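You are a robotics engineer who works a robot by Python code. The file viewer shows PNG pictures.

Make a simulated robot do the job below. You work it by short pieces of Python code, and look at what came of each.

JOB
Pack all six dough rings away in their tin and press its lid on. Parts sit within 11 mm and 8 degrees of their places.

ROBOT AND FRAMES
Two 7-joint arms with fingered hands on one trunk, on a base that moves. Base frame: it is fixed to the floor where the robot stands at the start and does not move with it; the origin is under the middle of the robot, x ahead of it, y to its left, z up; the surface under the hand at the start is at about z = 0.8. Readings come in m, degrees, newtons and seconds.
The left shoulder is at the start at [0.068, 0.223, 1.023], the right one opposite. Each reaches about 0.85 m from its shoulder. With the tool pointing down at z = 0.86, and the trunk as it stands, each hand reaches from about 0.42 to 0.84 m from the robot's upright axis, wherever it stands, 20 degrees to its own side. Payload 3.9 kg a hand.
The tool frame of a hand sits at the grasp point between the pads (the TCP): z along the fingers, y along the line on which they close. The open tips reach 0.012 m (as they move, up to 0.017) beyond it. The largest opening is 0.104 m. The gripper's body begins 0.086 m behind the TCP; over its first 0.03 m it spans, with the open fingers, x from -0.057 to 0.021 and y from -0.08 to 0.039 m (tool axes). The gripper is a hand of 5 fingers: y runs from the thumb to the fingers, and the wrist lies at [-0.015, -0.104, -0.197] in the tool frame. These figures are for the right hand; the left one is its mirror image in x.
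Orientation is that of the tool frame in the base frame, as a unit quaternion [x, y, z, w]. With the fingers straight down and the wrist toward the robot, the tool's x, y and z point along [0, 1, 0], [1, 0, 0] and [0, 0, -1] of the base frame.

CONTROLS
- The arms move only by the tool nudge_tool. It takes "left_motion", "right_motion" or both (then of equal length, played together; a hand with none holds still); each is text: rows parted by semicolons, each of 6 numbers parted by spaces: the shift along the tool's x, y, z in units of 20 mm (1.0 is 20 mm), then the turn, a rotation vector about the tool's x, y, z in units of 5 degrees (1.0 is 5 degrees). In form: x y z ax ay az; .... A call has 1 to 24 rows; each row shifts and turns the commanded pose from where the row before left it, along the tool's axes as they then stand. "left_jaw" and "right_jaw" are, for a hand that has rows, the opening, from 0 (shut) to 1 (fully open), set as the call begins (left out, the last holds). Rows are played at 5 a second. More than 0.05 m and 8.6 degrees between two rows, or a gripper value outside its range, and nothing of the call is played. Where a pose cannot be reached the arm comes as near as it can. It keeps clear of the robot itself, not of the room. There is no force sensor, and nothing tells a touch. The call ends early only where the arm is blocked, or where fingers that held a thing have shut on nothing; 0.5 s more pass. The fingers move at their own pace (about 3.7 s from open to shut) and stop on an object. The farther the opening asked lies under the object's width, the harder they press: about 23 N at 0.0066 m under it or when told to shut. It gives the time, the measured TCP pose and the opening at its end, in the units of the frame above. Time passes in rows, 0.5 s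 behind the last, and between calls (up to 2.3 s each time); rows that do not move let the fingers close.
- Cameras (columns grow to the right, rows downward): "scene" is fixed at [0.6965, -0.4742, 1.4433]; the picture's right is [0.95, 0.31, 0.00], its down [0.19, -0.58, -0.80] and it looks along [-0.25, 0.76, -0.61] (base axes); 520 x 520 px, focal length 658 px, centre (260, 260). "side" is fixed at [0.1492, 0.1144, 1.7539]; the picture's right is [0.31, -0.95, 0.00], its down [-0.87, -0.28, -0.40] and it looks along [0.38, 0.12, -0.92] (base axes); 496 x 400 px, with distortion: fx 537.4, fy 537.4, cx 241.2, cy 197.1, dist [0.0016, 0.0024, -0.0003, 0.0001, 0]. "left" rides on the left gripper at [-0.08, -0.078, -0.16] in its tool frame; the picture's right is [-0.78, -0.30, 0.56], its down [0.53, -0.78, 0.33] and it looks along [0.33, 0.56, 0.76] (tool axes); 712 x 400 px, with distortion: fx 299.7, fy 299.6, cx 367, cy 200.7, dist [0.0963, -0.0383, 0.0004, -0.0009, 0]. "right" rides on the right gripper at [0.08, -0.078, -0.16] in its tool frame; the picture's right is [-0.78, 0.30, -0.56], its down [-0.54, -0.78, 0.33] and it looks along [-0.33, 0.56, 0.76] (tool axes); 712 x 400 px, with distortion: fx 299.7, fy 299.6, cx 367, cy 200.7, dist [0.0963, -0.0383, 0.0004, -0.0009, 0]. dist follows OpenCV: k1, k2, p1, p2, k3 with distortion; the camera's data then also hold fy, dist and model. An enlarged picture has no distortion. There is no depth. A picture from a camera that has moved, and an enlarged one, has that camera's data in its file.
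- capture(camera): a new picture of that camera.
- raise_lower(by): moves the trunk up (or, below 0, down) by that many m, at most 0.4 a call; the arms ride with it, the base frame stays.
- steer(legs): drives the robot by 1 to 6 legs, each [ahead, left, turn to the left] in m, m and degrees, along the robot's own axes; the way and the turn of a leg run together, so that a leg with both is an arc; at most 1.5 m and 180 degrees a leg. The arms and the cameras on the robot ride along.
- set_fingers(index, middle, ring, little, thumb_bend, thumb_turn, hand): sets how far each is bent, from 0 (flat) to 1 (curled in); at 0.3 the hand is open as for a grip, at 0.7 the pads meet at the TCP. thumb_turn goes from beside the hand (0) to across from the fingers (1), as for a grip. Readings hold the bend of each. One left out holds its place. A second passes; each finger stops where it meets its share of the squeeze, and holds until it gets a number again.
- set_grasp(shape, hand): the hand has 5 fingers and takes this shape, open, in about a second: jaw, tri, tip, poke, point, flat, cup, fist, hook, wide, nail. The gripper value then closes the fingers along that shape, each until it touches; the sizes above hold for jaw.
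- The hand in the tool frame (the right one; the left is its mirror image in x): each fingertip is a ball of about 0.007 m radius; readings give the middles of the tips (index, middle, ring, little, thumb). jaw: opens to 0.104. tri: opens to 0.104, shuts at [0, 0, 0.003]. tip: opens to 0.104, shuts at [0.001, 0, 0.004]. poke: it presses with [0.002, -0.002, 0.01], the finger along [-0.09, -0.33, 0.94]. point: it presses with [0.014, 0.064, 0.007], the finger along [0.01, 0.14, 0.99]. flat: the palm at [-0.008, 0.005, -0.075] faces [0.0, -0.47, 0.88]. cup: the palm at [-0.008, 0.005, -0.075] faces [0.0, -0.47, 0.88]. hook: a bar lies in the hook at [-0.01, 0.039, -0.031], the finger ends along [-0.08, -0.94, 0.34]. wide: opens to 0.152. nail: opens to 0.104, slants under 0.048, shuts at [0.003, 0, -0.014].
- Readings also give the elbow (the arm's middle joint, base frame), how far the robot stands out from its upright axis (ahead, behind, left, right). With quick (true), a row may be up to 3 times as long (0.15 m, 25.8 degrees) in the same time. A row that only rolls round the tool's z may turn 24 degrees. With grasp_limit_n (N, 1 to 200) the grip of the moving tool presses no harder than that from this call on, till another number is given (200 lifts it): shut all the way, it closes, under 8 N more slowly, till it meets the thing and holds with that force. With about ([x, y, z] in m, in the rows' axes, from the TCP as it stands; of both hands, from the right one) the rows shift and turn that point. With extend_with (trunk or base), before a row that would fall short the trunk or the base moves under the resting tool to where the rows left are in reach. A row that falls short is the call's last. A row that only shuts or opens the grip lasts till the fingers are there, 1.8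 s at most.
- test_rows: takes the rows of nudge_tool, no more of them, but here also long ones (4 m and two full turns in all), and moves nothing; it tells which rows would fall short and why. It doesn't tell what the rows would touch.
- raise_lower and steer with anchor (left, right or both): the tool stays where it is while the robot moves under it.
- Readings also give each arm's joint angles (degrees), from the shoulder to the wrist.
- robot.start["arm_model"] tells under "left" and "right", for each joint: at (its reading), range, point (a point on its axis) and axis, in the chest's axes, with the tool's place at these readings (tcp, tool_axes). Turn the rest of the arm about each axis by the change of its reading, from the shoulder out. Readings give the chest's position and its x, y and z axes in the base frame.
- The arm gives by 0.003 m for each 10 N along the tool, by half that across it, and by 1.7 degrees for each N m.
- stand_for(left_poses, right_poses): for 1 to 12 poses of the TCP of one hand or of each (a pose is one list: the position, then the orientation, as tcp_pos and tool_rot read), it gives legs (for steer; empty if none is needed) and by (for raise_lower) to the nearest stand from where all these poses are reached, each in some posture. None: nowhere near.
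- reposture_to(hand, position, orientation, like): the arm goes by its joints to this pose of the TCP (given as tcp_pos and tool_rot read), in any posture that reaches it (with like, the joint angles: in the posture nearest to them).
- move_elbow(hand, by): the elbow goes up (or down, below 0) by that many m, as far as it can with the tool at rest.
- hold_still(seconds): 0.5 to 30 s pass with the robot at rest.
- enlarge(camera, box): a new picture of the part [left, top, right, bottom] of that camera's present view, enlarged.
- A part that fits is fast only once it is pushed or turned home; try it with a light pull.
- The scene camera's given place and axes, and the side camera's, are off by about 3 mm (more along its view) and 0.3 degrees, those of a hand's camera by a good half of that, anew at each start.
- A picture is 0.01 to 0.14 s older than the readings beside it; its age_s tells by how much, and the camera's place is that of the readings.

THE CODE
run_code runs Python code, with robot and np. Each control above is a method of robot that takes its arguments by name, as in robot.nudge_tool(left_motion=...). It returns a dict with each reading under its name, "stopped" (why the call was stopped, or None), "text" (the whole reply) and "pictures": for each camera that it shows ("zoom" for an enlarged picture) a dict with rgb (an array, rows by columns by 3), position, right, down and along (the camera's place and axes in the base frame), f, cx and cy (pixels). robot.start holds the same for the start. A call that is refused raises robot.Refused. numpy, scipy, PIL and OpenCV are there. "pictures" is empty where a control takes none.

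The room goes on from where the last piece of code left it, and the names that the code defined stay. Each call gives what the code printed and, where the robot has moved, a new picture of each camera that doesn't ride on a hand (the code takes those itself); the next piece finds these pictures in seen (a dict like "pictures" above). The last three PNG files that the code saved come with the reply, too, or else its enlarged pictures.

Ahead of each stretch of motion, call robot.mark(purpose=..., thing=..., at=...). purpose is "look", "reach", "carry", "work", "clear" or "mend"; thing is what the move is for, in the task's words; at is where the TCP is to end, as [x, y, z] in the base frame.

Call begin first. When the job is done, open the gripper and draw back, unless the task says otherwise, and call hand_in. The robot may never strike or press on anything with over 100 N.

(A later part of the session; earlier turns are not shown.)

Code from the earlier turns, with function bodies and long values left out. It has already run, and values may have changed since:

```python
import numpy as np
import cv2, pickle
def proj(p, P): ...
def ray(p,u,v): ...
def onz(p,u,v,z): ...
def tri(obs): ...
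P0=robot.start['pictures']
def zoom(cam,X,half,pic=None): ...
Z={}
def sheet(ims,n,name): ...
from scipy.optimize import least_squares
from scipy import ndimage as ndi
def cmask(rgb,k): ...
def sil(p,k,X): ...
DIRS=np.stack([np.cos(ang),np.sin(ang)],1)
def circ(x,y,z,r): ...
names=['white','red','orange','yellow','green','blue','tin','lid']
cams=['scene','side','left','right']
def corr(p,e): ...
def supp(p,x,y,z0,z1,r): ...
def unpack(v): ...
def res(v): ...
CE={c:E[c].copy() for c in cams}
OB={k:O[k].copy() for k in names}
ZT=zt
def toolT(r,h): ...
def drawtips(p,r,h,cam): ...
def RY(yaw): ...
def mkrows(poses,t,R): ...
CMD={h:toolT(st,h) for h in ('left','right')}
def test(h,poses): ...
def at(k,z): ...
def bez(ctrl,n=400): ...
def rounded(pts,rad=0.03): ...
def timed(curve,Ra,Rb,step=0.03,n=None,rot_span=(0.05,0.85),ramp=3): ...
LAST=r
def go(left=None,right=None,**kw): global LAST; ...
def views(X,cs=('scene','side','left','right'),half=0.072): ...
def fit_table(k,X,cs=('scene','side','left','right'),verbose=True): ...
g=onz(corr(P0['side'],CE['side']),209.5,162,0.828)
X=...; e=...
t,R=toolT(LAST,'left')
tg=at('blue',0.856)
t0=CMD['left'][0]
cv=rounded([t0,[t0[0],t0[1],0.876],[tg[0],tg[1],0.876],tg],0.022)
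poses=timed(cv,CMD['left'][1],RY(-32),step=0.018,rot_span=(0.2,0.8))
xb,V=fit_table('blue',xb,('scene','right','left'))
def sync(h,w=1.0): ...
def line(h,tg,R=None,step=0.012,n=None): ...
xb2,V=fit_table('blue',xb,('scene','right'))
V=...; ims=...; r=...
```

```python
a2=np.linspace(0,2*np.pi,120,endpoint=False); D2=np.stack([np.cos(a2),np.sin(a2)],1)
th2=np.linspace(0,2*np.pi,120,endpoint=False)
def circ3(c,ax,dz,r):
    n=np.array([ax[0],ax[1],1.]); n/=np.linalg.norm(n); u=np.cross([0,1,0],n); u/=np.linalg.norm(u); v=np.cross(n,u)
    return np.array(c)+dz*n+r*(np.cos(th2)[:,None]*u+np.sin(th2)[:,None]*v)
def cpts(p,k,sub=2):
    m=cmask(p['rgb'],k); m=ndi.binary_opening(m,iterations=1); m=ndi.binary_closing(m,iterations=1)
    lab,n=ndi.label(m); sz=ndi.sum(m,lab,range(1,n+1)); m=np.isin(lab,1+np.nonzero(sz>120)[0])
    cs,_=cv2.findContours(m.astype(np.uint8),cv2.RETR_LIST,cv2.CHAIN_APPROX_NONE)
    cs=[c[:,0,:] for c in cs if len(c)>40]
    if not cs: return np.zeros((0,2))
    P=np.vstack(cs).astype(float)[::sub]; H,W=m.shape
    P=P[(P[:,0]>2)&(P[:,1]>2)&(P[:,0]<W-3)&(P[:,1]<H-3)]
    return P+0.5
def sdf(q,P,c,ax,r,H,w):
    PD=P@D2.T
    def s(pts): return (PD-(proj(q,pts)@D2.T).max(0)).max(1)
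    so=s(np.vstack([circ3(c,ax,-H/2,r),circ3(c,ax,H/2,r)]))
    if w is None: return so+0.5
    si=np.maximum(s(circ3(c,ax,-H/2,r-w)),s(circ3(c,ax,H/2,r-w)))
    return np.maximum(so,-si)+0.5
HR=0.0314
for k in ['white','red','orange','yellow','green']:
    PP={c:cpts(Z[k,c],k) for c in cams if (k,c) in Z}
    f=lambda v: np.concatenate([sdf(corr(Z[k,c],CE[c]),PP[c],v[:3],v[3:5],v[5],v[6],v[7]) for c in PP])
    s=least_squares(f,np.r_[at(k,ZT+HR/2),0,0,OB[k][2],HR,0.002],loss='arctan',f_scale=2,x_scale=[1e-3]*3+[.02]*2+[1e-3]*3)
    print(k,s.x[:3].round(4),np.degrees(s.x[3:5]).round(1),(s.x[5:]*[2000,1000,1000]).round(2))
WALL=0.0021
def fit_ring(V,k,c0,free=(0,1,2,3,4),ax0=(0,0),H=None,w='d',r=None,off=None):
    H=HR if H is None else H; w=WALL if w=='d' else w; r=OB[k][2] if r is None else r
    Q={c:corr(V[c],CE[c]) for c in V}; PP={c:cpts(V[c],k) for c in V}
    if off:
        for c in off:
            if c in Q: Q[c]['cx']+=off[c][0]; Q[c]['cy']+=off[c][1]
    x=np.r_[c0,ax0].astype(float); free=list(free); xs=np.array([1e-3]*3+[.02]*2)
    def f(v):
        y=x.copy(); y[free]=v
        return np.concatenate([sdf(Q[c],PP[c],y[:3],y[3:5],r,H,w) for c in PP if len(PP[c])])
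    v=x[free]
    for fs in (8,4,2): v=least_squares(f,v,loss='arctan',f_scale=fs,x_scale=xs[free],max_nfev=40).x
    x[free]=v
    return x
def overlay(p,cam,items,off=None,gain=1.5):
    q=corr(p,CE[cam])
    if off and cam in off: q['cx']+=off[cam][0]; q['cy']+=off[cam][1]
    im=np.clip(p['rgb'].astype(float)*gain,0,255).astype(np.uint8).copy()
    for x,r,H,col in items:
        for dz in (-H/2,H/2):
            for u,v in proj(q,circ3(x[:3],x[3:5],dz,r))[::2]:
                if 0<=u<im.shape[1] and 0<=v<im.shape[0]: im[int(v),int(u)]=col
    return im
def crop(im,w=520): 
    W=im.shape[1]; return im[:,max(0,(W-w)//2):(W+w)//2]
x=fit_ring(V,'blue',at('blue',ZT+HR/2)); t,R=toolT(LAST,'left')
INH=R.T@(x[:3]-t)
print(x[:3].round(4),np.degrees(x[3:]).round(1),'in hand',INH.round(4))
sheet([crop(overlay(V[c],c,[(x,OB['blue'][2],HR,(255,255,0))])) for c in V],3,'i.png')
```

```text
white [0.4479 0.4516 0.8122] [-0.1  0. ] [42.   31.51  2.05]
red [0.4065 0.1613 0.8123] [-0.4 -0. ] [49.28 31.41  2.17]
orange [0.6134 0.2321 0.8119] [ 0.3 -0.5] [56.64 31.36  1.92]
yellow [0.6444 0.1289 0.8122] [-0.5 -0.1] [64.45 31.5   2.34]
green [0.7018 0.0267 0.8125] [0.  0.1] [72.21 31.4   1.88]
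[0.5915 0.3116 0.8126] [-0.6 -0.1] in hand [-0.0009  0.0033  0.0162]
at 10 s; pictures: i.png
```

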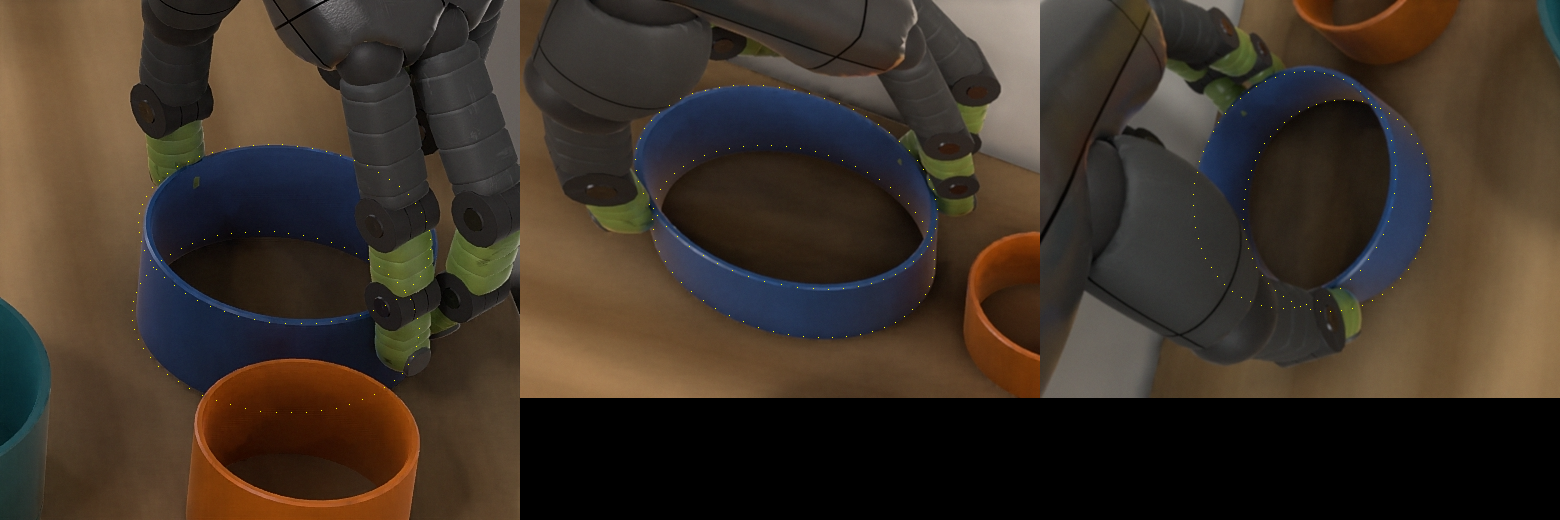

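```python
HT=0.042; ZRIM=ZT+HT
for k,d in zip(['white','red','orange','yellow','green','blue'],[42.0,49.4,56.8,64.6,72.2,79.7]): OB[k][2]=d/2000
def carry_path(h,inh,yaw,gap=0.005,zc=0.018,step=0.028):
    Rn=RY(yaw); tg=at('tin',ZRIM+gap+HR/2)-Rn@inh; t0=CMD[h][0]; zz=tg[2]+zc
    cv=rounded([t0,[t0[0],t0[1],zz],[tg[0],tg[1],zz],tg],[0.022,0.03])
    return timed(cv,CMD[h][1],Rn,step=step,rot_span=(0.3,0.9)),tg
def align(h,k,inh,cs=('scene','side','left','right'),name='j.png',r=None):
    t,R=toolT(LAST,h); c0=t+R@inh
    V=views((c0+at('tin',ZRIM-0.01))/2,cs)
    xt=np.r_[at('tin',ZT+HT/2),0,0]; off={}
    for c in V:
        P=cpts(V[c],'tin'); q=corr(V[c],CE[c]); v=np.zeros(2)
        if len(P)<30: continue
        for fs in (6,3,1.5): v=least_squares(lambda v: sdf(q,P-v,xt[:3],xt[3:],OB['tin'][2],HT,None),v,loss='arctan',f_scale=fs).x
        off[c]=v
    print('tin px offsets',{c:off[c].round(1) for c in off})
    x=fit_ring(V,k,c0,off=off)
    print(k,'rel tin mm',((x[:2]-xt[:2])*1000).round(1),'bottom over rim',round((x[2]-HR/2-ZRIM)*1000,1),'tilt',np.degrees(x[3:]).round(1),'in hand',(R.T@(x[:3]-t)).round(4))
    for c in V:
        if len(cpts(V[c],k))>30:
            y=fit_ring({c:V[c]},k,x[:3],free=(0,1),ax0=x[3:],off=off); print('  ',c,((y[:2]-xt[:2])*1000).round(1))
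    sheet([crop(overlay(V[c],c,[(x,OB[k][2],HR,(255,255,0)),(xt,OB['tin'][2],HT,(255,255,255))],off)) for c in V],2,name)
    return x,V
poses,tg=carry_path('left',INH,-10); print(len(poses)); test('left',poses)
robot.mark(purpose='carry',thing='blue dough ring',at=(tg-[0,0,0.021]).tolist())
r=go(left=poses)
x,V=align('left','blue',INH)
```

```text
11
left every row is in reach
left fingertips at the last pose, as now bent (base frame): [[0.548, 0.195, 0.871], [0.548, 0.212, 0.872], [0.498, 0.236, 0.937], [0.499, 0.248, 0.943], [0.459, 0.217, 0.873]]
left t 13.1 pos [0.5019 0.2105 0.8761] err mm [ 0.2 -0.3  0.7] rot err [ 0.    0.   -0.14] open 0.0778 stopped None
  tips [[-0.0082, 0.0496, 0.0048], [0.0085, 0.0458, 0.0043], [-0.0015, -0.0419, 0.0028]] q [-25.4, 133.1, 35.0, 123.1, 75.9, -42.5, 67.3] chest [0.0303, 0.0006, 1.0323]
tin px offsets {'scene': array([ 0.4, -1.1]), 'side': array([  1.8, -25.9]), 'left': array([0.1, 0.4]), 'right': array([-0.6,  6.3])}
blue rel tin mm [ 2.4 -1. ] bottom over rim 6.1 tilt [-0.1  1.5] in hand [-0.0013  0.0056  0.0158]
   scene [ 2.3 -1.1]
   side [-8.  -4.1]
   left [ 2.1 -0.8]
   right [ 2.9 -0.9]
at 13 s; pictures: scene, side, j.png
```

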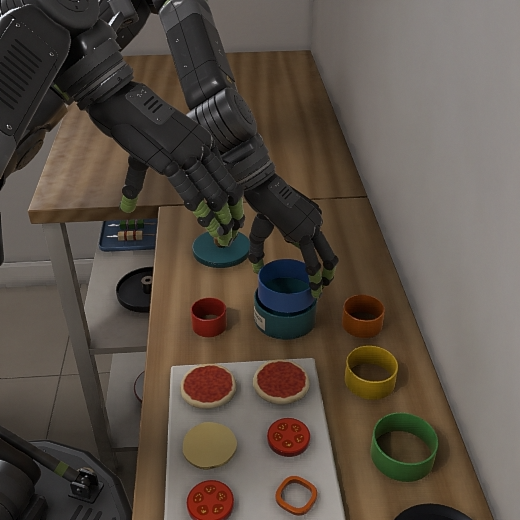

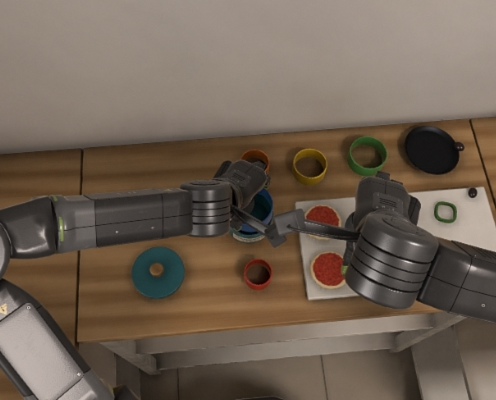

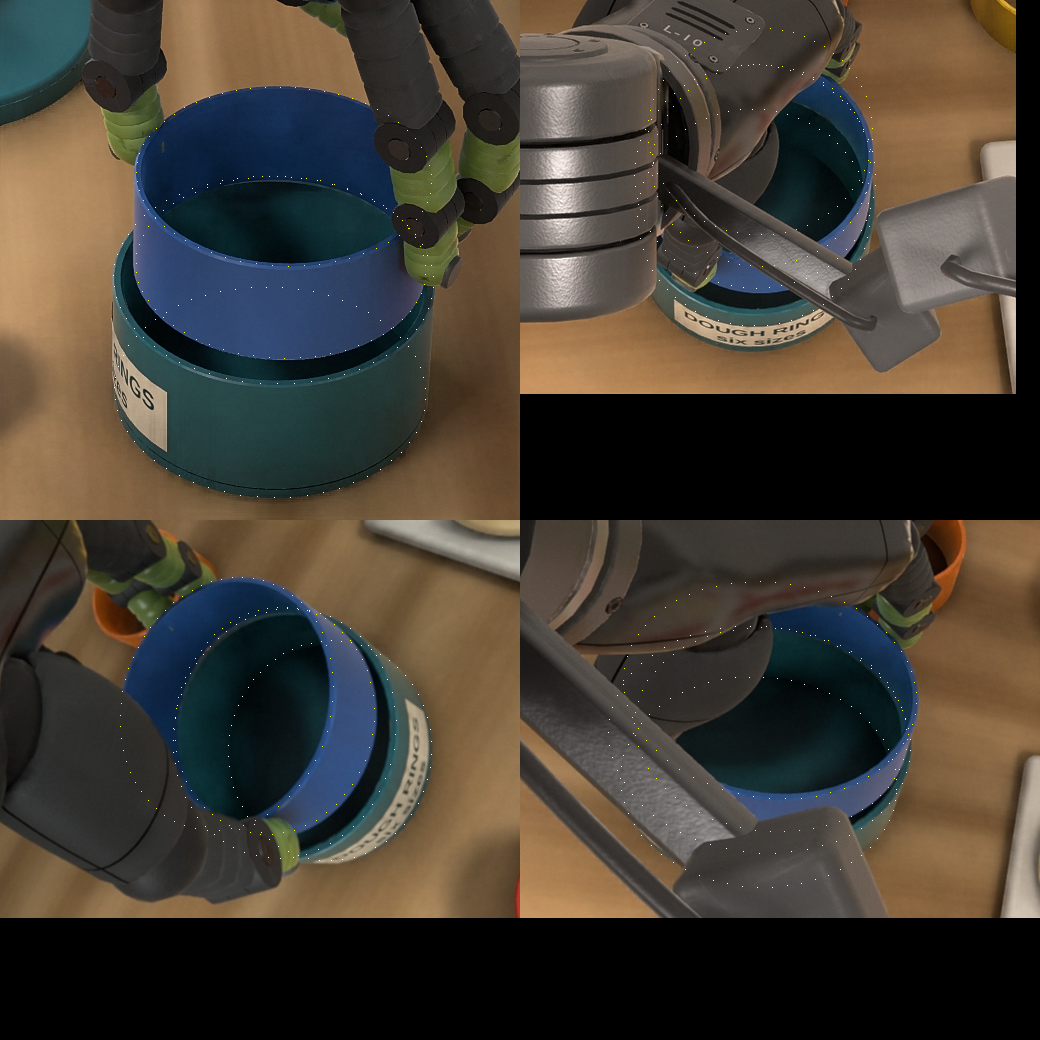

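```python
x,V=align('left','blue',INH,('scene','left'))
t,R=toolT(LAST,'left'); INH=R.T@(x[:3]-t)
def insert_path(h,dxy,dz,Rn=None):
    t0,R=CMD[h]; Rn=R if Rn is None else Rn
    return [(t0+[dxy[0]*a,dxy[1]*a,-dz*b],Rn) for a,b in ((1,0.05),(1,0.2),(1,0.48),(1,0.8),(1,1))]
d=OB['tin'][:2]-(x[:2]-x[3:5]*0.008)
r=go(left=insert_path('left',d,0.0215))
x,V=align('left','blue',INH,('scene','left'))
```

```text
tin px offsets {'scene': array([ 0.4, -1.1]), 'left': array([-0. ,  0.5])}
blue rel tin mm [ 2.2 -0.9] bottom over rim 5.9 tilt [-0.1  1.4] in hand [-0.0012  0.0054  0.016 ]
   scene [ 2.2 -0.9]
   left [ 2.2 -0.8]
left t 14.4 pos [0.4995 0.2103 0.8559] err mm [-0.  -1.6  2. ] rot err [ 0.    0.   -0.14] open 0.0778 stopped None
  tips [[-0.0082, 0.0496, 0.0048], [0.0085, 0.0458, 0.0043], [-0.0015, -0.0419, 0.0028]] q [-28.3, 133.0, 34.3, 124.1, 70.1, -41.6, 71.6] chest [0.0307, 0.0005, 1.0318]
tin px offsets {'scene': array([-0.1,  0.1]), 'left': array([ 1.2, -1.8])}
blue rel tin mm [ 0.3 -0.4] bottom over rim -15.8 tilt [0.2 1.7] in hand [-0.0004  0.0058  0.0175]
   scene [ 0.2 -0.5]
   left [ 0.3 -0.2]
at 14 s; pictures: scene, side, j.png
```

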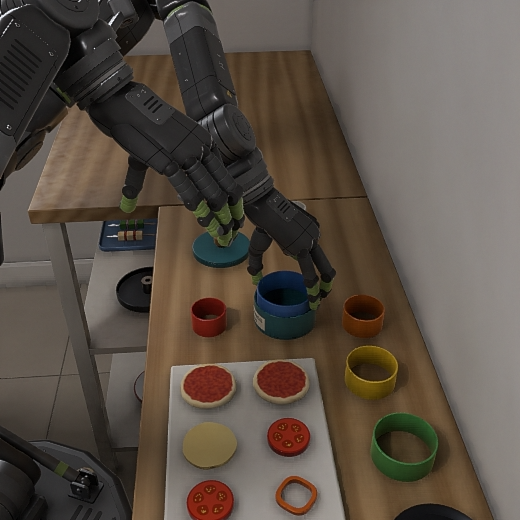

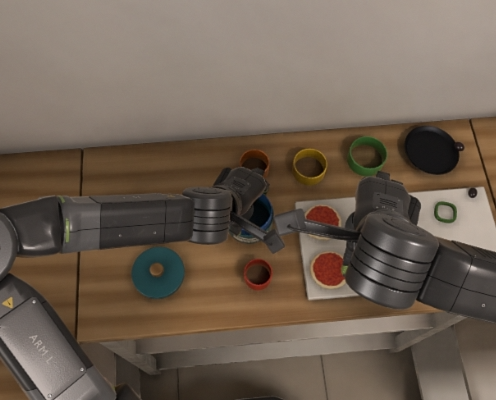

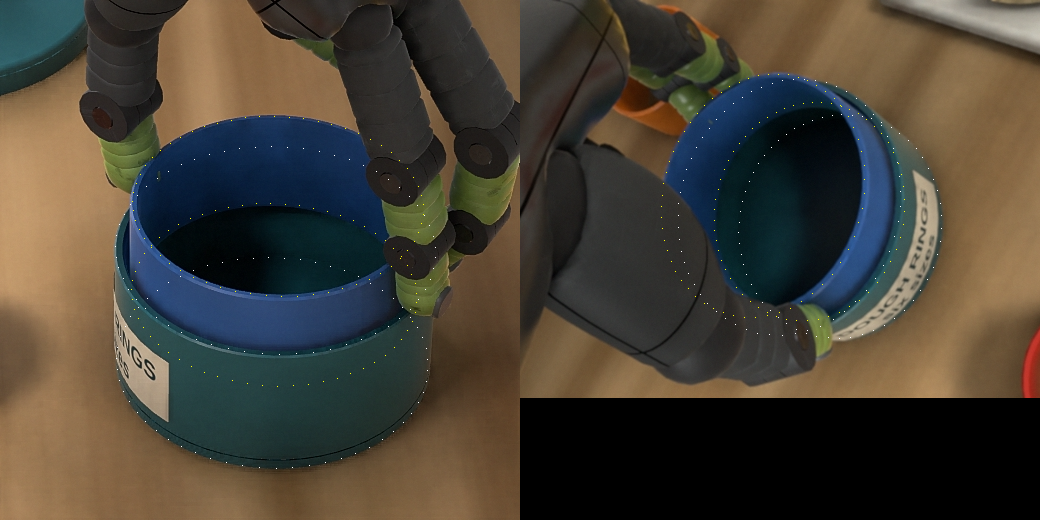

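```python
robot.mark(purpose='clear',thing='blue dough ring',at=CMD['left'][0].tolist())
r=go(left=[CMD['left']],left_jaw=0.88)
V=views(at('tin',0.83),('scene','left')); ims=[crop(overlay(V[c],c,[])) for c in V]
x=fit_ring(V,'blue',at('tin',ZT+0.003+HR/2)); print('blue',((x[:3]-at('tin',ZT+HR/2))*1000).round(1),np.degrees(x[3:]).round(1))
sheet(ims,2,'k.png')
```

```text
left t 15.9 pos [0.4995 0.2103 0.856 ] err mm [-0.  -1.6  2.1] rot err [ 0.    0.   -0.14] open 0.0915 stopped None
  tips [[-0.0076, 0.0531, 0.0044], [0.0087, 0.0532, 0.0037], [-0.0002, -0.0542, 0.0032]] q [-28.3, 133.0, 34.3, 124.1, 70.1, -41.6, 71.6] chest [0.0306, 0.0005, 1.0319]
blue [-1.4 -3.7  8.3] [0.3 1.5]
at 16 s; pictures: scene, side, k.png
```

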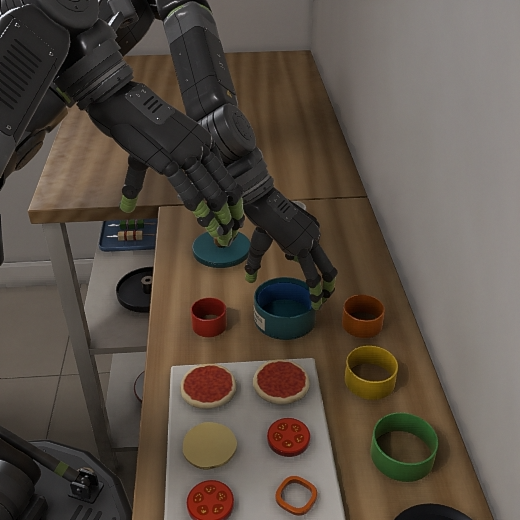

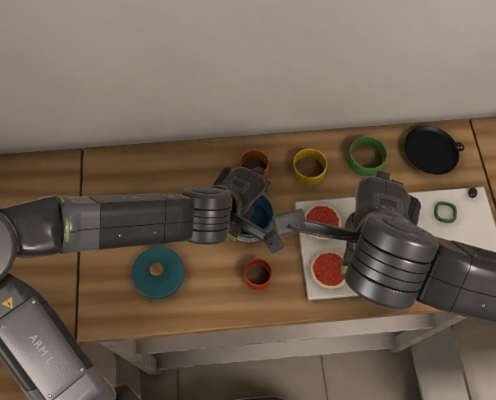

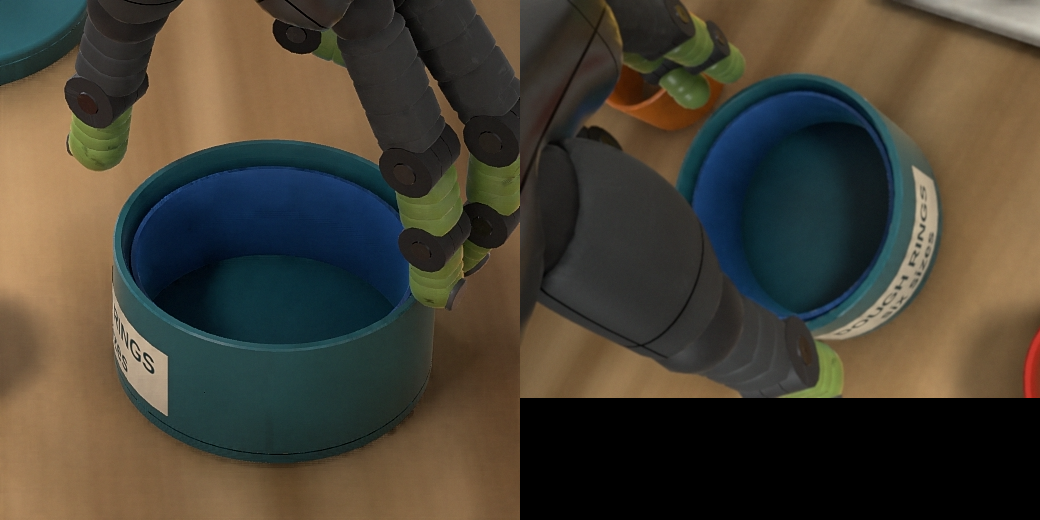

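```python
robot.mark(purpose='reach',thing='green dough ring',at=at('green',0.829).tolist())
r=robot.set_grasp(shape='tri',hand='right'); LAST=r; print(r['right_fingertips'])
tl=CMD['left'][0]; gl=at('white',0.905)
cvl=rounded([tl,[tl[0],tl[1],0.915],gl],0.035)
tr=CMD['right'][0]; gr=at('green',0.86)+[-0.002,0,0]
cvr=bez([tr,tr+[0.12,-0.01,-0.04],gr+[0,0,0.10],gr])
n=13
pl=timed(cvl,CMD['left'][1],RY(0),n=n,rot_span=(0.25,0.9)); pr=timed(cvr,CMD['right'][1],RY(-3),n=n)
test('left',pl); test('right',pr)
r=go(left=pl,right=pr,right_jaw=0.88)
xg,V=fit_table('green',OB['green'][:2],('scene','right'))
sheet([crop(drawtips(V[c],r,'right',c)) for c in V],3,'k.png')
```

```text
[[0.009, 0.0577, 0.0031], [-0.0088, 0.0593, 0.0032], [-0.0245, -0.0077, -0.052], [-0.0371, -0.0093, -0.0574], [0.0, -0.0587, 0.0021]]
left every row is in reach
left fingertips at the last pose, as now bent (base frame): [[0.5, 0.444, 0.902], [0.5, 0.461, 0.902], [0.44, 0.477, 0.961], [0.439, 0.488, 0.967], [0.393, 0.452, 0.903]]
right every row is in reach
right fingertips at the last pose, as now bent (base frame): [[0.758, 0.032, 0.858], [0.758, 0.014, 0.857], [0.691, 0.001, 0.913], [0.689, -0.011, 0.917], [0.64, 0.029, 0.859]]
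left t 20.7 pos [0.447  0.451  0.9072] err mm [-0.8 -0.6  2.2] rot err [ 0.24 -0.08 -0.32] open 0.0916 stopped None
  tips [[-0.0076, 0.0531, 0.0044], [0.0087, 0.0532, 0.0037], [-0.0002, -0.0542, 0.0032]] q [11.1, 78.2, 26.3, 115.2, 76.2, -83.2, 19.3] chest [0.0319, 0.002, 1.0314]
right t 20.7 pos [0.7008 0.0257 0.862 ] err mm [ 1. -1.  2.] rot err [0.17 0.16 0.25] open 0.0904 stopped None
  tips [[0.0092, 0.0531, 0.0043], [-0.0086, 0.0526, 0.0042], [0.0007, -0.0538, 0.0027]] q [107.5, 2.2, -93.3, 55.4, -115.3, 70.5, -118.7] chest [0.0319, 0.002, 1.0314]
green [0.7013 0.0265] moved mm [-0.5 -0.2] {'scene': 0.9, 'right': 5.3}
at 21 s; pictures: scene, side, k.png
```

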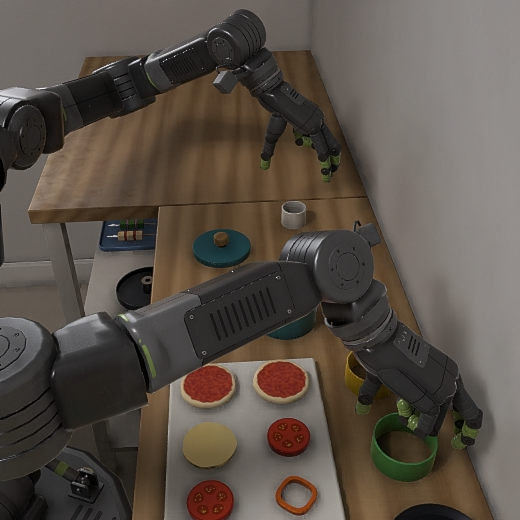

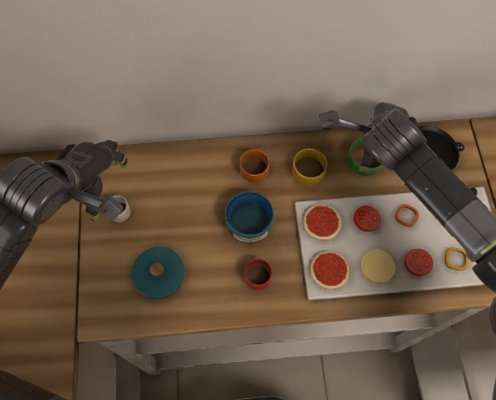

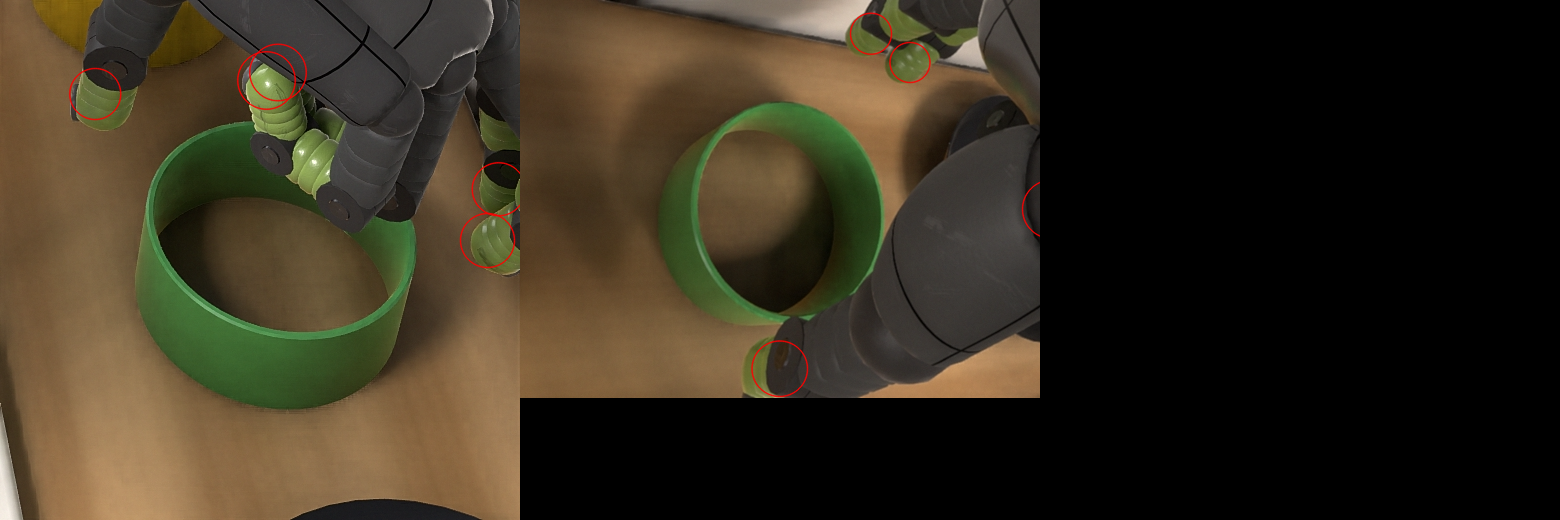

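```python
_cm=cmask
def cmask(rgb,k):
    if k=='green':
        f=cv2.GaussianBlur(rgb,(0,0),0.8).astype(float); R,G,B=f[...,0],f[...,1],f[...,2]
        return (G>R*1.22)&(B<G*0.75)
    return _cm(rgb,k)
y=fit_ring({'right':V['right']},'green',at('green',ZT+HR/2),free=(0,1,2)); print('hand cam - fixed',((y[:3]-at('green',ZT+HR/2))*1000).round(1))
y=fit_ring({'right':V['right']},'green',at('green',ZT+HR/2),free=(0,1)); print('hand cam - fixed',((y[:3]-at('green',ZT+HR/2))*1000).round(1))
y=fit_ring({'scene':V['scene']},'green',at('green',ZT+HR/2),free=(0,1)); print('scene - fixed',((y[:3]-at('green',ZT+HR/2))*1000).round(1))
def topview(p,cam,z,cen=None,half=0.05,n=800,gain=2.0,off=None):
    cen=OB['tin'][:2] if cen is None else cen; q=corr(p,CE[cam])
    if off is not None: q['cx']+=off[0]; q['cy']+=off[1]
    g=(np.arange(n)+0.5-n/2)*2*half/n; U,W=np.meshgrid(g,g)
    P=np.stack([cen[0]-W.ravel(),cen[1]-U.ravel(),np.full(n*n,z)],1); uv=(proj(q,P)-0.5).astype(np.float32).reshape(n,n,2)
    return np.clip(cv2.remap(p['rgb'],uv[...,0],uv[...,1],cv2.INTER_CUBIC).astype(float)*gain,0,255).astype(np.uint8)
def tvcirc(im,xy,r,col,cen=None,half=0.05):
    cen=OB['tin'][:2] if cen is None else cen; n=im.shape[0]; s=n/2/half
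    for a in th2:
        u=n/2-(xy[1]+r*np.sin(a)-cen[1])*s; v=n/2-(xy[0]+r*np.cos(a)-cen[0])*s
        cv2.circle(im,(int(u),int(v)),1,col,-1)
    return im
Vs=views(at('tin',0.825),('side',),half=0.06)
im=topview(Vs['side'],'side',ZT+0.003+HR); tvcirc(im,OB['tin'][:2],OB['blue'][2],(255,255,0))
im2=topview(Vs['side'],'side',ZRIM); tvcirc(im2,OB['tin'][:2],OB['tin'][2],(255,255,0))
sheet([im,im2],2,'k.png')
Vl=views(at('lid',0.81),('scene','side'),half=0.06)
sheet([cv2.resize(overlay(Vl[c],c,[]),None,fx=1.6,fy=1.6) for c in Vl],2,'l.png')
```

```text
hand cam - fixed [-2.2 -1.7 -0.9]
hand cam - fixed [-2.6 -1.4  0. ]
scene - fixed [0.1 0.2 0. ]
at 21 s; pictures: k.png, l.png
```

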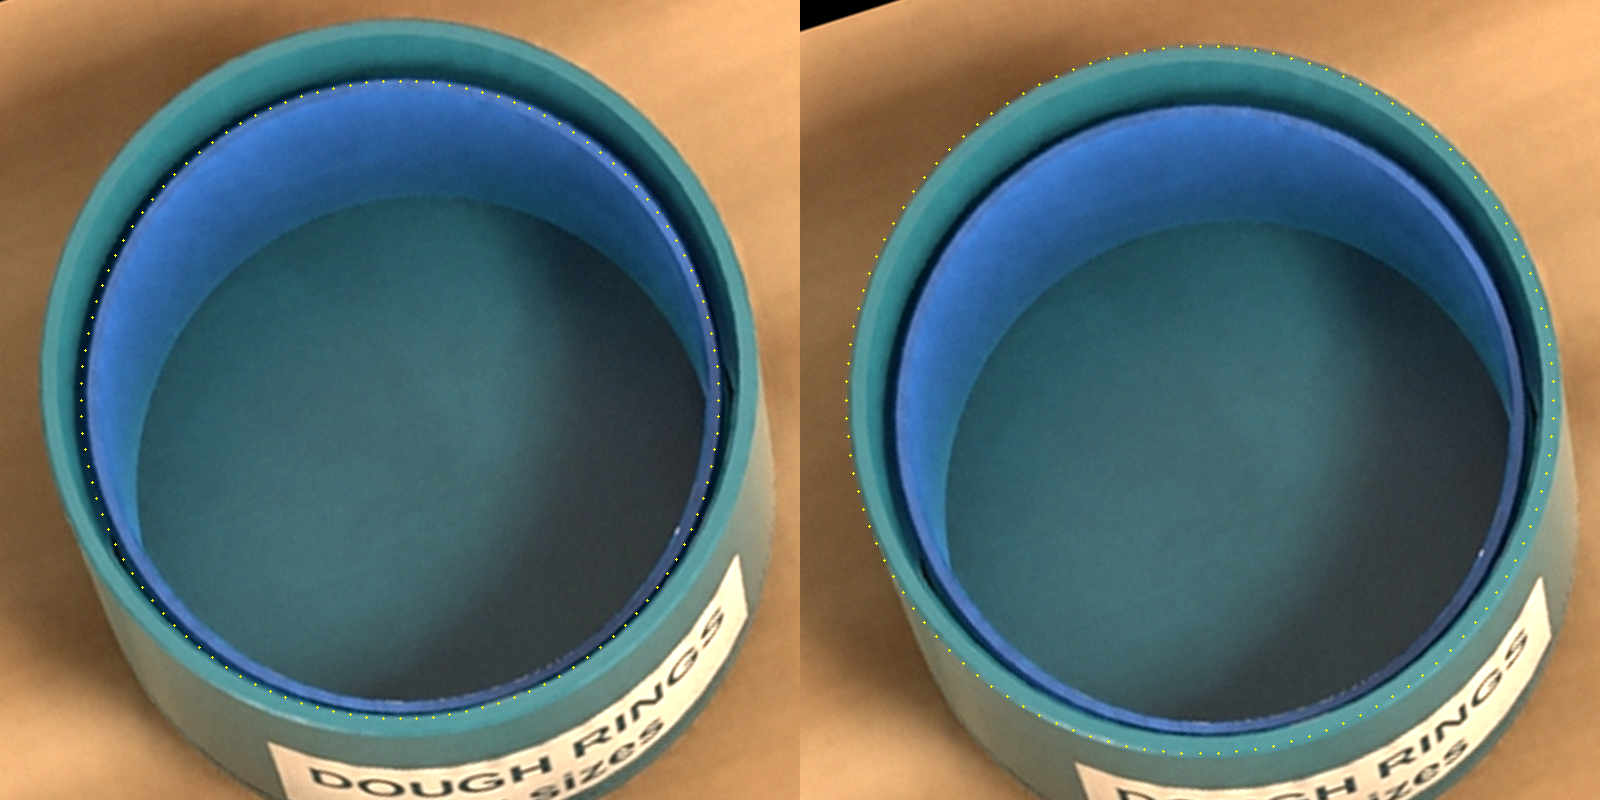

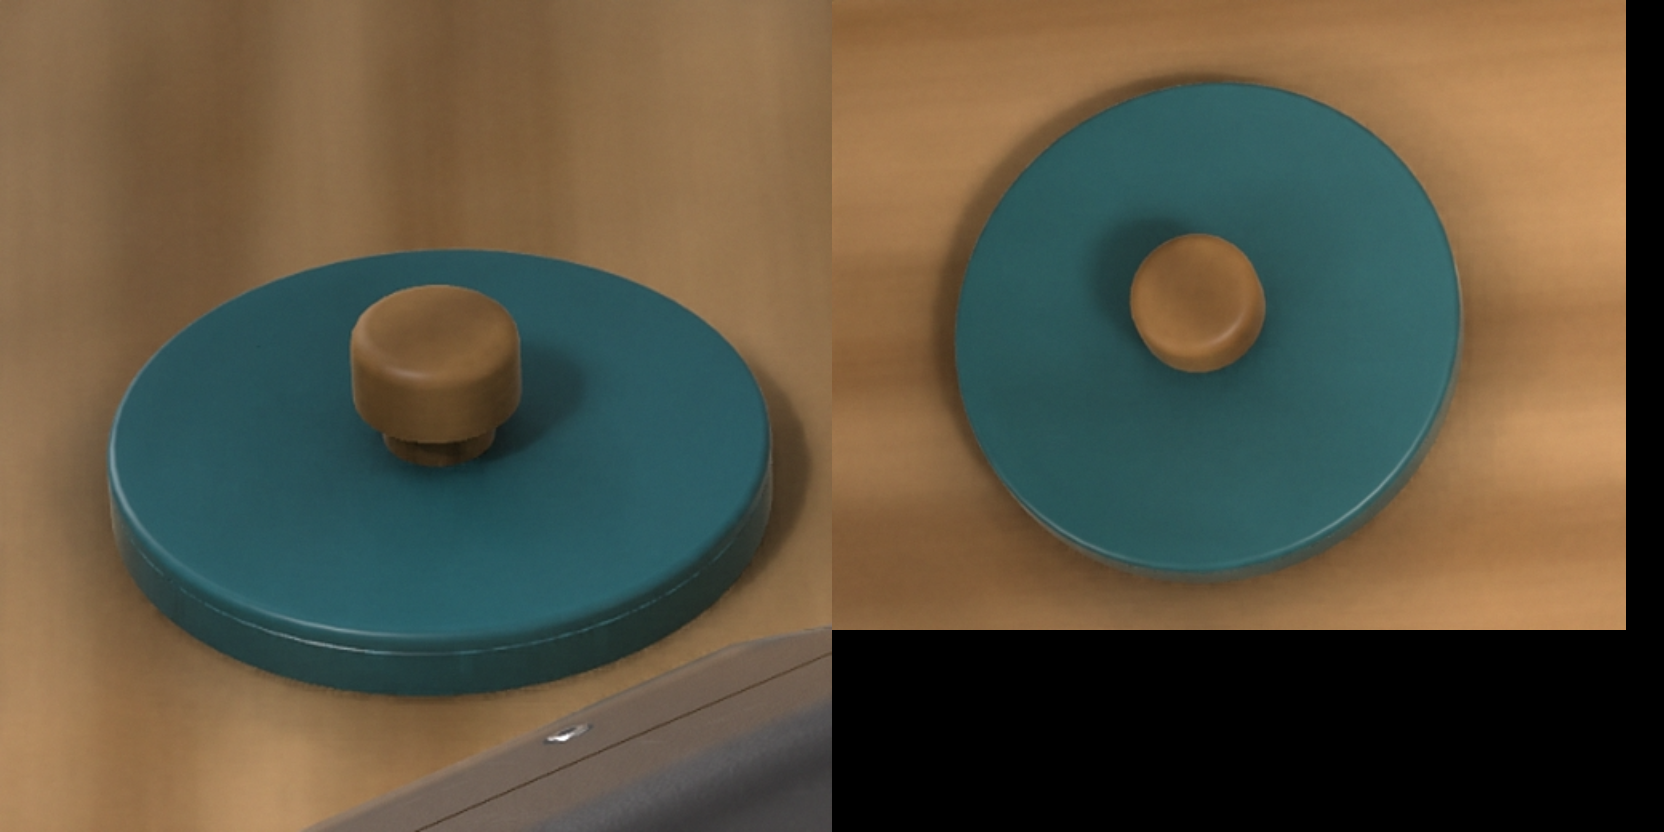

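```python
def rimfit(V,k,c0,z,r):
    Q={c:corr(V[c],CE[c]) for c in V}
    P=np.vstack([np.array([onz(Q[c],u,v,z)[:2] for u,v in cpts(V[c],k)]) for c in V]); v=np.array(c0[:2])
    f=lambda v:(np.linalg.norm(P-v,axis=1)-r+0.00015)*1000
    for fs in (1.0,0.6,0.35): v=least_squares(f,v,loss='arctan',f_scale=fs,x_scale=1e-3).x
    return v
xt=rimfit(Vs,'tin',OB['tin'],ZRIM,OB['tin'][2]); xn=rimfit(Vs,'blue',OB['tin'],ZT+0.003+HR,OB['blue'][2])
print(((xt-OB['tin'][:2])*1000).round(1),((xn-OB['tin'][:2])*1000).round(1))
OB['tin'][:2]=xt; NEST={'blue':xn}
tg=CMD['right'][0]+[-0.0025,-0.0003,-0.033]
r=go(right=line('right',tg))
r=go(right=[CMD['right']],right_jaw=0.0,grasp_limit_n=8)
def held(h,k,cs):
    V=views(at(k,0.815),cs); t,R=toolT(LAST,h)
    x=fit_ring({c:V[c] for c in V if c in('scene','side')} or V,k,at(k,ZT+HR/2),free=(0,1))
    y=fit_ring({h:V[h]},k,x[:3])
    print(k,'moved',((x[:2]-OB[k][:2])*1000).round(1),'rel cmd',(CMD[h][1].T@(x[:3]-CMD[h][0])).round(4),'hand cam',(R.T@(y[:3]-t)).round(4),'tilt',np.degrees(y[3:]).round(1))
    sheet([crop(overlay(V[c],c,[(y if c==h else x,OB[k][2],HR,(255,255,255))])) for c in V],3,'i.png')
    return CMD[h][1].T@(x[:3]-CMD[h][0])
INH=held('right','green',('scene','right'))
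```

```text
[ 0.  -0.5] [0.5 0.8]
right t 22.0 pos [0.697  0.0268 0.8296] err mm [-0.3  0.4  2.6] rot err [ 0.16 -0.    0.41] open 0.0904 stopped None
  tips [[0.0092, 0.0531, 0.0043], [-0.0086, 0.0526, 0.0042], [0.0007, -0.0538, 0.0027]] q [104.9, 2.9, -95.1, 57.3, -117.4, 68.4, -116.1] chest [0.032, 0.0021, 1.0314]
right t 23.7 pos [0.697  0.0264 0.8296] err mm [-0.3  0.   2.6] rot err [0.25 0.07 0.25] open 0.0659 stopped None
  tips [[0.0088, 0.0404, 0.004], [-0.009, 0.0408, 0.0046], [0.0002, -0.04, 0.0025]] q [104.9, 3.0, -95.1, 57.3, -117.5, 68.4, -116.0] chest [0.032, 0.0021, 1.0314]
green moved [-0.1  0. ] rel cmd [0.0005 0.0043 0.0148] hand cam [-0.0016  0.0055  0.0226] tilt [-4.4 -0.1]
at 24 s; pictures: scene, side, i.png
```

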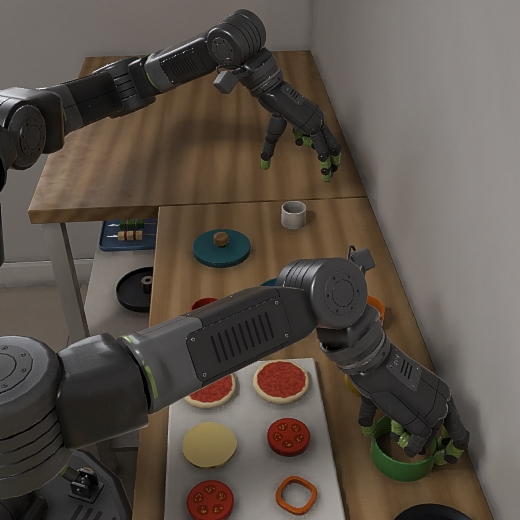

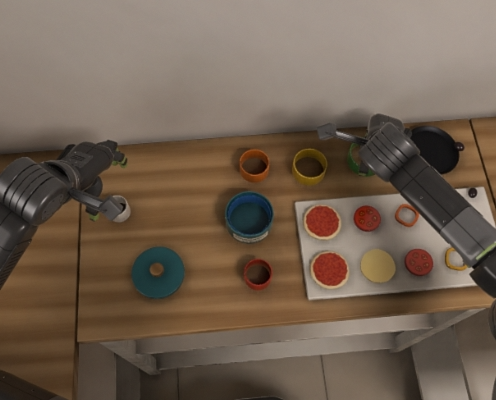

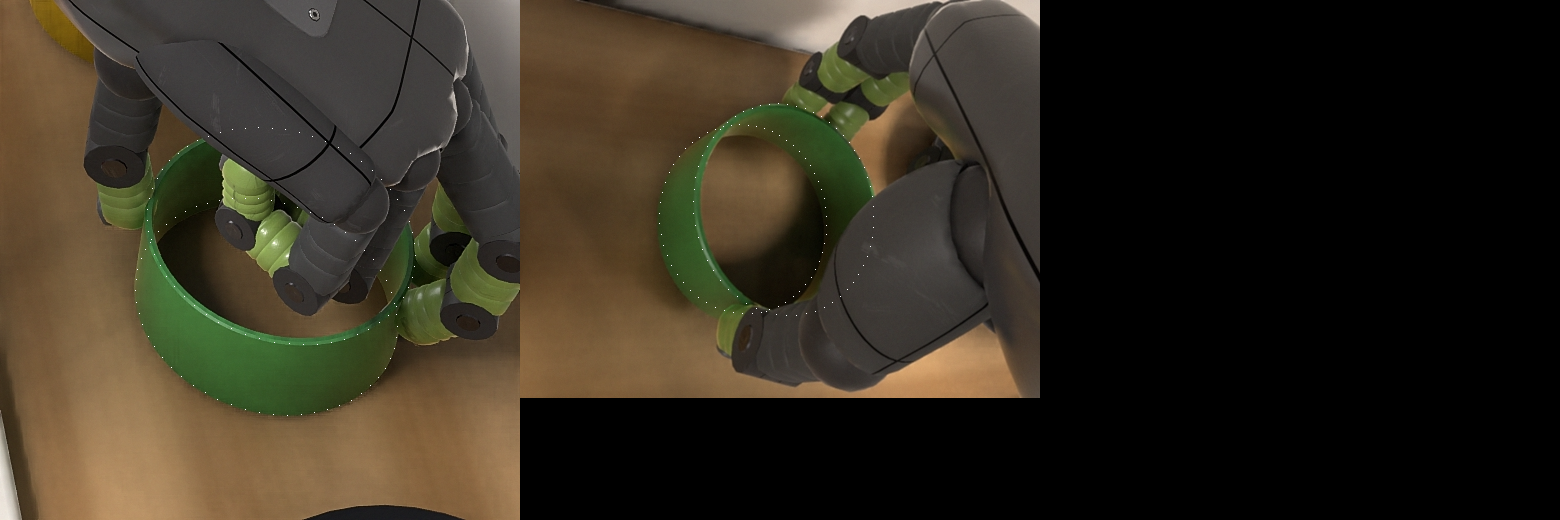

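```python
NEST['blue']=OB['tin'][:2]+[0.0005,0.0001]
poses,tg=carry_path('right',INH,20,gap=0.003); print(len(poses)); test('right',poses)
robot.mark(purpose='carry',thing='green dough ring',at=(tg-[0,0,0.02]).tolist())
r=go(right=poses)
x,V=align('right','green',INH+[0,0,0.002],('scene','right'))
```

```text
15
right every row is in reach
right fingertips at the last pose, as now bent (base frame): [[0.536, 0.228, 0.869], [0.542, 0.211, 0.869], [0.502, 0.179, 0.933], [0.506, 0.169, 0.94], [0.463, 0.192, 0.87]]
right t 27.1 pos [0.4988 0.2052 0.8751] err mm [-2.2 -1.6  3.1] rot err [ 0.07  0.09 -0.05] open 0.0663 stopped None
  tips [[0.0088, 0.0404, 0.004], [-0.009, 0.0408, 0.0046], [0.0002, -0.04, 0.0025]] q [112.0, -9.4, -91.8, 80.6, -115.0, 76.3, -105.3] chest [0.0316, 0.0039, 1.0316]
tin px offsets {'scene': array([ 0.4, -1.1]), 'right': array([14.2, -6.9])}
green rel tin mm [-3.1  2.1] bottom over rim -0.0 tilt [-0.6  0.2] in hand [0.0043 0.0048 0.0209]
   scene [-3.   2.1]
   right [-6.6 -1.9]
at 27 s; pictures: scene, side, j.png
```

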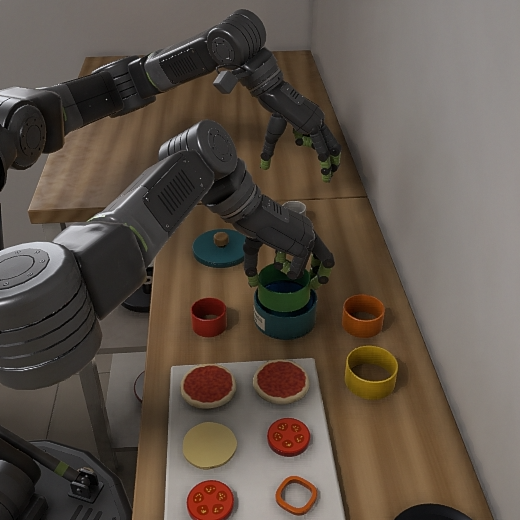

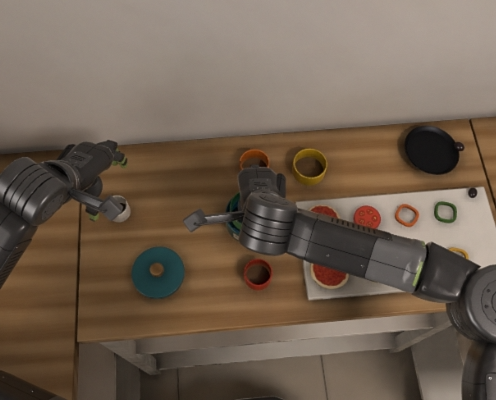

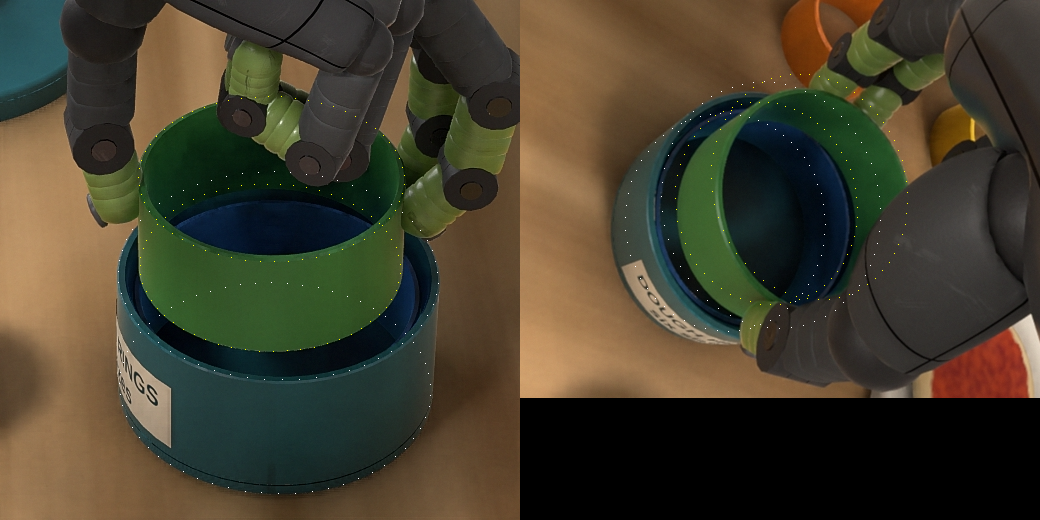

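```python
def feat(rgb):
    f=cv2.GaussianBlur(rgb.astype(np.float32),(0,0),0.9)+4; S=f.sum(2,keepdims=True)
    return np.concatenate([f/S*4,np.log(S)*0.7],2).astype(np.float32)
def sil_pts(q,x,r,H,w):
    # visible outline samples: (dz, radius, index) of circle points that lie on the region's border
    out=[]
    for dz,rr in [(H/2,r),(-H/2,r)]+([(H/2,r-w),(-H/2,r-w)] if w else []):
        uv=proj(q,circ3(x[:3],x[3:5],dz,rr)); ok=abs(sdf(q,uv,x[:3],x[3:5],r,H,w)-0.5)<0.25
        out.append((dz,rr,ok))
    return out
def edge_obs(p,q,x,r,H,w,rng,occl=None,thr=0.035):
    F=p.setdefault('F',feat(p['rgb'])) if 'F' not in p else p['F']; obs=[]; s=np.arange(-rng-1,rng+1.01,0.5)
    for dz,rr,ok in sil_pts(q,x,r,H,w):
        uv=proj(q,circ3(x[:3],x[3:5],dz,rr)); T=np.roll(uv,-1,0)-np.roll(uv,1,0); N=np.stack([T[:,1],-T[:,0]],1); N/=np.linalg.norm(N,axis=1,keepdims=True)
        if occl is not None: ok=ok&~occl(uv)
        ok=ok&(uv[:,0]>8)&(uv[:,1]>8)&(uv[:,0]<F.shape[1]-8)&(uv[:,1]<F.shape[0]-8)
        G=(uv[:,None,:]+s[None,:,None]*N[:,None,:]-0.5).astype(np.float32); pr=cv2.remap(F,G[...,0],G[...,1],cv2.INTER_LINEAR)
        g=np.linalg.norm(pr[:,4:]-pr[:,:-4],axis=2)/2; ss=s[2:-2]; j=g.argmax(1); gm=g.max(1)
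        ok=ok&(gm>thr)&(j>0)&(j<len(ss)-1)
        wgt=np.clip(g-0.75*gm[:,None],0,None)*(abs(ss[None]-ss[j][:,None])<1.6); d=(wgt*ss).sum(1)/(wgt.sum(1)+1e-9)
        obs.append((dz,rr,ok,uv+d[:,None]*N,N))
    return obs
def edge_res(q,x,obs):
    return np.concatenate([((proj(q,circ3(x[:3],x[3:5],dz,rr))-E_)*N).sum(1)[ok] for dz,rr,ok,E_,N in obs])
def shift(q,v):
    q=dict(q); q['cx']=q['cx']+v[0]; q['cy']=q['cy']+v[1]; return q
def handmask(p):
    f=cv2.GaussianBlur(p['rgb'],(0,0),1.5).astype(float); R,G,B=f[...,0],f[...,1],f[...,2]
    m=(abs(R-G)<0.16*R+1)&(abs(R-B)<0.24*R+1)&(R>G*0.95)&(R>14)&(R<85)
    return ndi.binary_dilation(ndi.binary_opening(m,iterations=5),iterations=6)
def lookup(m,uv): return m[np.clip(uv[:,1].astype(int),0,m.shape[0]-1),np.clip(uv[:,0].astype(int),0,m.shape[1]-1)]
def align2(h,k,c0,cs,V=None,H=None,w='d',name='j.png',maskfit=True):
    H=HR if H is None else H; w=WALL if w=='d' else w; r=OB[k][2]
    if V is None: V=views((c0+at('tin',ZRIM-0.01))/2,cs)
    xt=np.r_[at('tin',ZT+HT/2),0,0]; Q={c:corr(V[c],CE[c]) for c in V}; HM={c:handmask(V[c]) for c in V}
    if k=='white': HM={c:HM[c]&False for c in V}
    x=np.r_[c0,0,0]
    xs={c:(fit_ring({c:V[c]},k,c0,free=(0,1),H=H,w=w) if maskfit else x) for c in V}
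    off={}; TO={}; RO={}
    for c in V:
        oc=lambda uv: lookup(HM[c],uv)|(sdf(Q[c],uv,xs[c][:3],xs[c][3:],r,H,None)<8)
        v=np.zeros(2)
        for rng in (7,4,2.5):
            TO[c]=edge_obs(V[c],shift(Q[c],v),xt,OB['tin'][2],HT,None,rng,oc)
            v=least_squares(lambda v:edge_res(shift(Q[c],v),xt,TO[c]),v,loss='cauchy',f_scale=0.7).x
        off[c]=v; y=xs[c].copy()
        for rng in (6,4,2.5):
            RO[c]=edge_obs(V[c],Q[c],y,r,H,w,rng,lambda uv:lookup(HM[c],uv))
            y=least_squares(lambda z:np.r_[edge_res(Q[c],z,RO[c]),(z[2]-c0[2])/0.001],y,loss='soft_l1',f_scale=0.7,x_scale=[1e-3]*3+[.02]*2).x
    x=least_squares(lambda z:np.concatenate([edge_res(shift(Q[c],off[c]),z,RO[c]) for c in V]),x,loss='soft_l1',f_scale=0.7,x_scale=[1e-3]*3+[.02]*2).x
    print('tin px offsets',{c:off[c].round(1) for c in off},'res',{c:round(float(np.median(abs(edge_res(shift(Q[c],off[c]),x,RO[c])))),2) for c in V})
    print(k,'rel tin mm',((x[:2]-xt[:2])*1000).round(1),'bottom over rim',round((x[2]-H/2-ZRIM)*1000,1),'tilt',np.degrees(x[3:]).round(1),'rel cmd',(CMD[h][1].T@(x[:3]-CMD[h][0])).round(4))
    ims=[]
    for c in V:
        y=least_squares(lambda z:edge_res(shift(Q[c],off[c]),np.r_[z,x[2:]],RO[c]),x[:2],loss='soft_l1',f_scale=0.7,x_scale=1e-3).x; print('  ',c,((y-xt[:2])*1000).round(1))
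        im=cv2.resize(overlay(V[c],c,[]),None,fx=1.8,fy=1.8,interpolation=cv2.INTER_CUBIC); q=shift(Q[c],off[c])
        for xx,O_ in ((x,RO[c]),(xt,TO[c])):
            for dz,rr,ok,E_,N in O_:
                for u,v in proj(q,circ3(xx[:3],xx[3:5],dz,rr))[ok]: cv2.circle(im,(int(u*1.8),int(v*1.8)),1,(255,255,255),-1)
        ims.append(crop(im,936))
    sheet(ims,2,name)
    return x,V
x,V=align2('right','green',CMD['right'][0]+CMD['right'][1]@INH,None,V=V)
```

```text
tin px offsets {'scene': array([ 0.7, -0.5]), 'right': array([-0.3,  3.3])} res {'scene': 0.68, 'right': 0.6}
green rel tin mm [-1.9 -2.4] bottom over rim 4.1 tilt [-0.9  0.5] rel cmd [-0.001   0.0017  0.0137]
   scene [-1.8 -2.4]
   right [-2.  -2.4]
at 27 s; pictures: j.png
```

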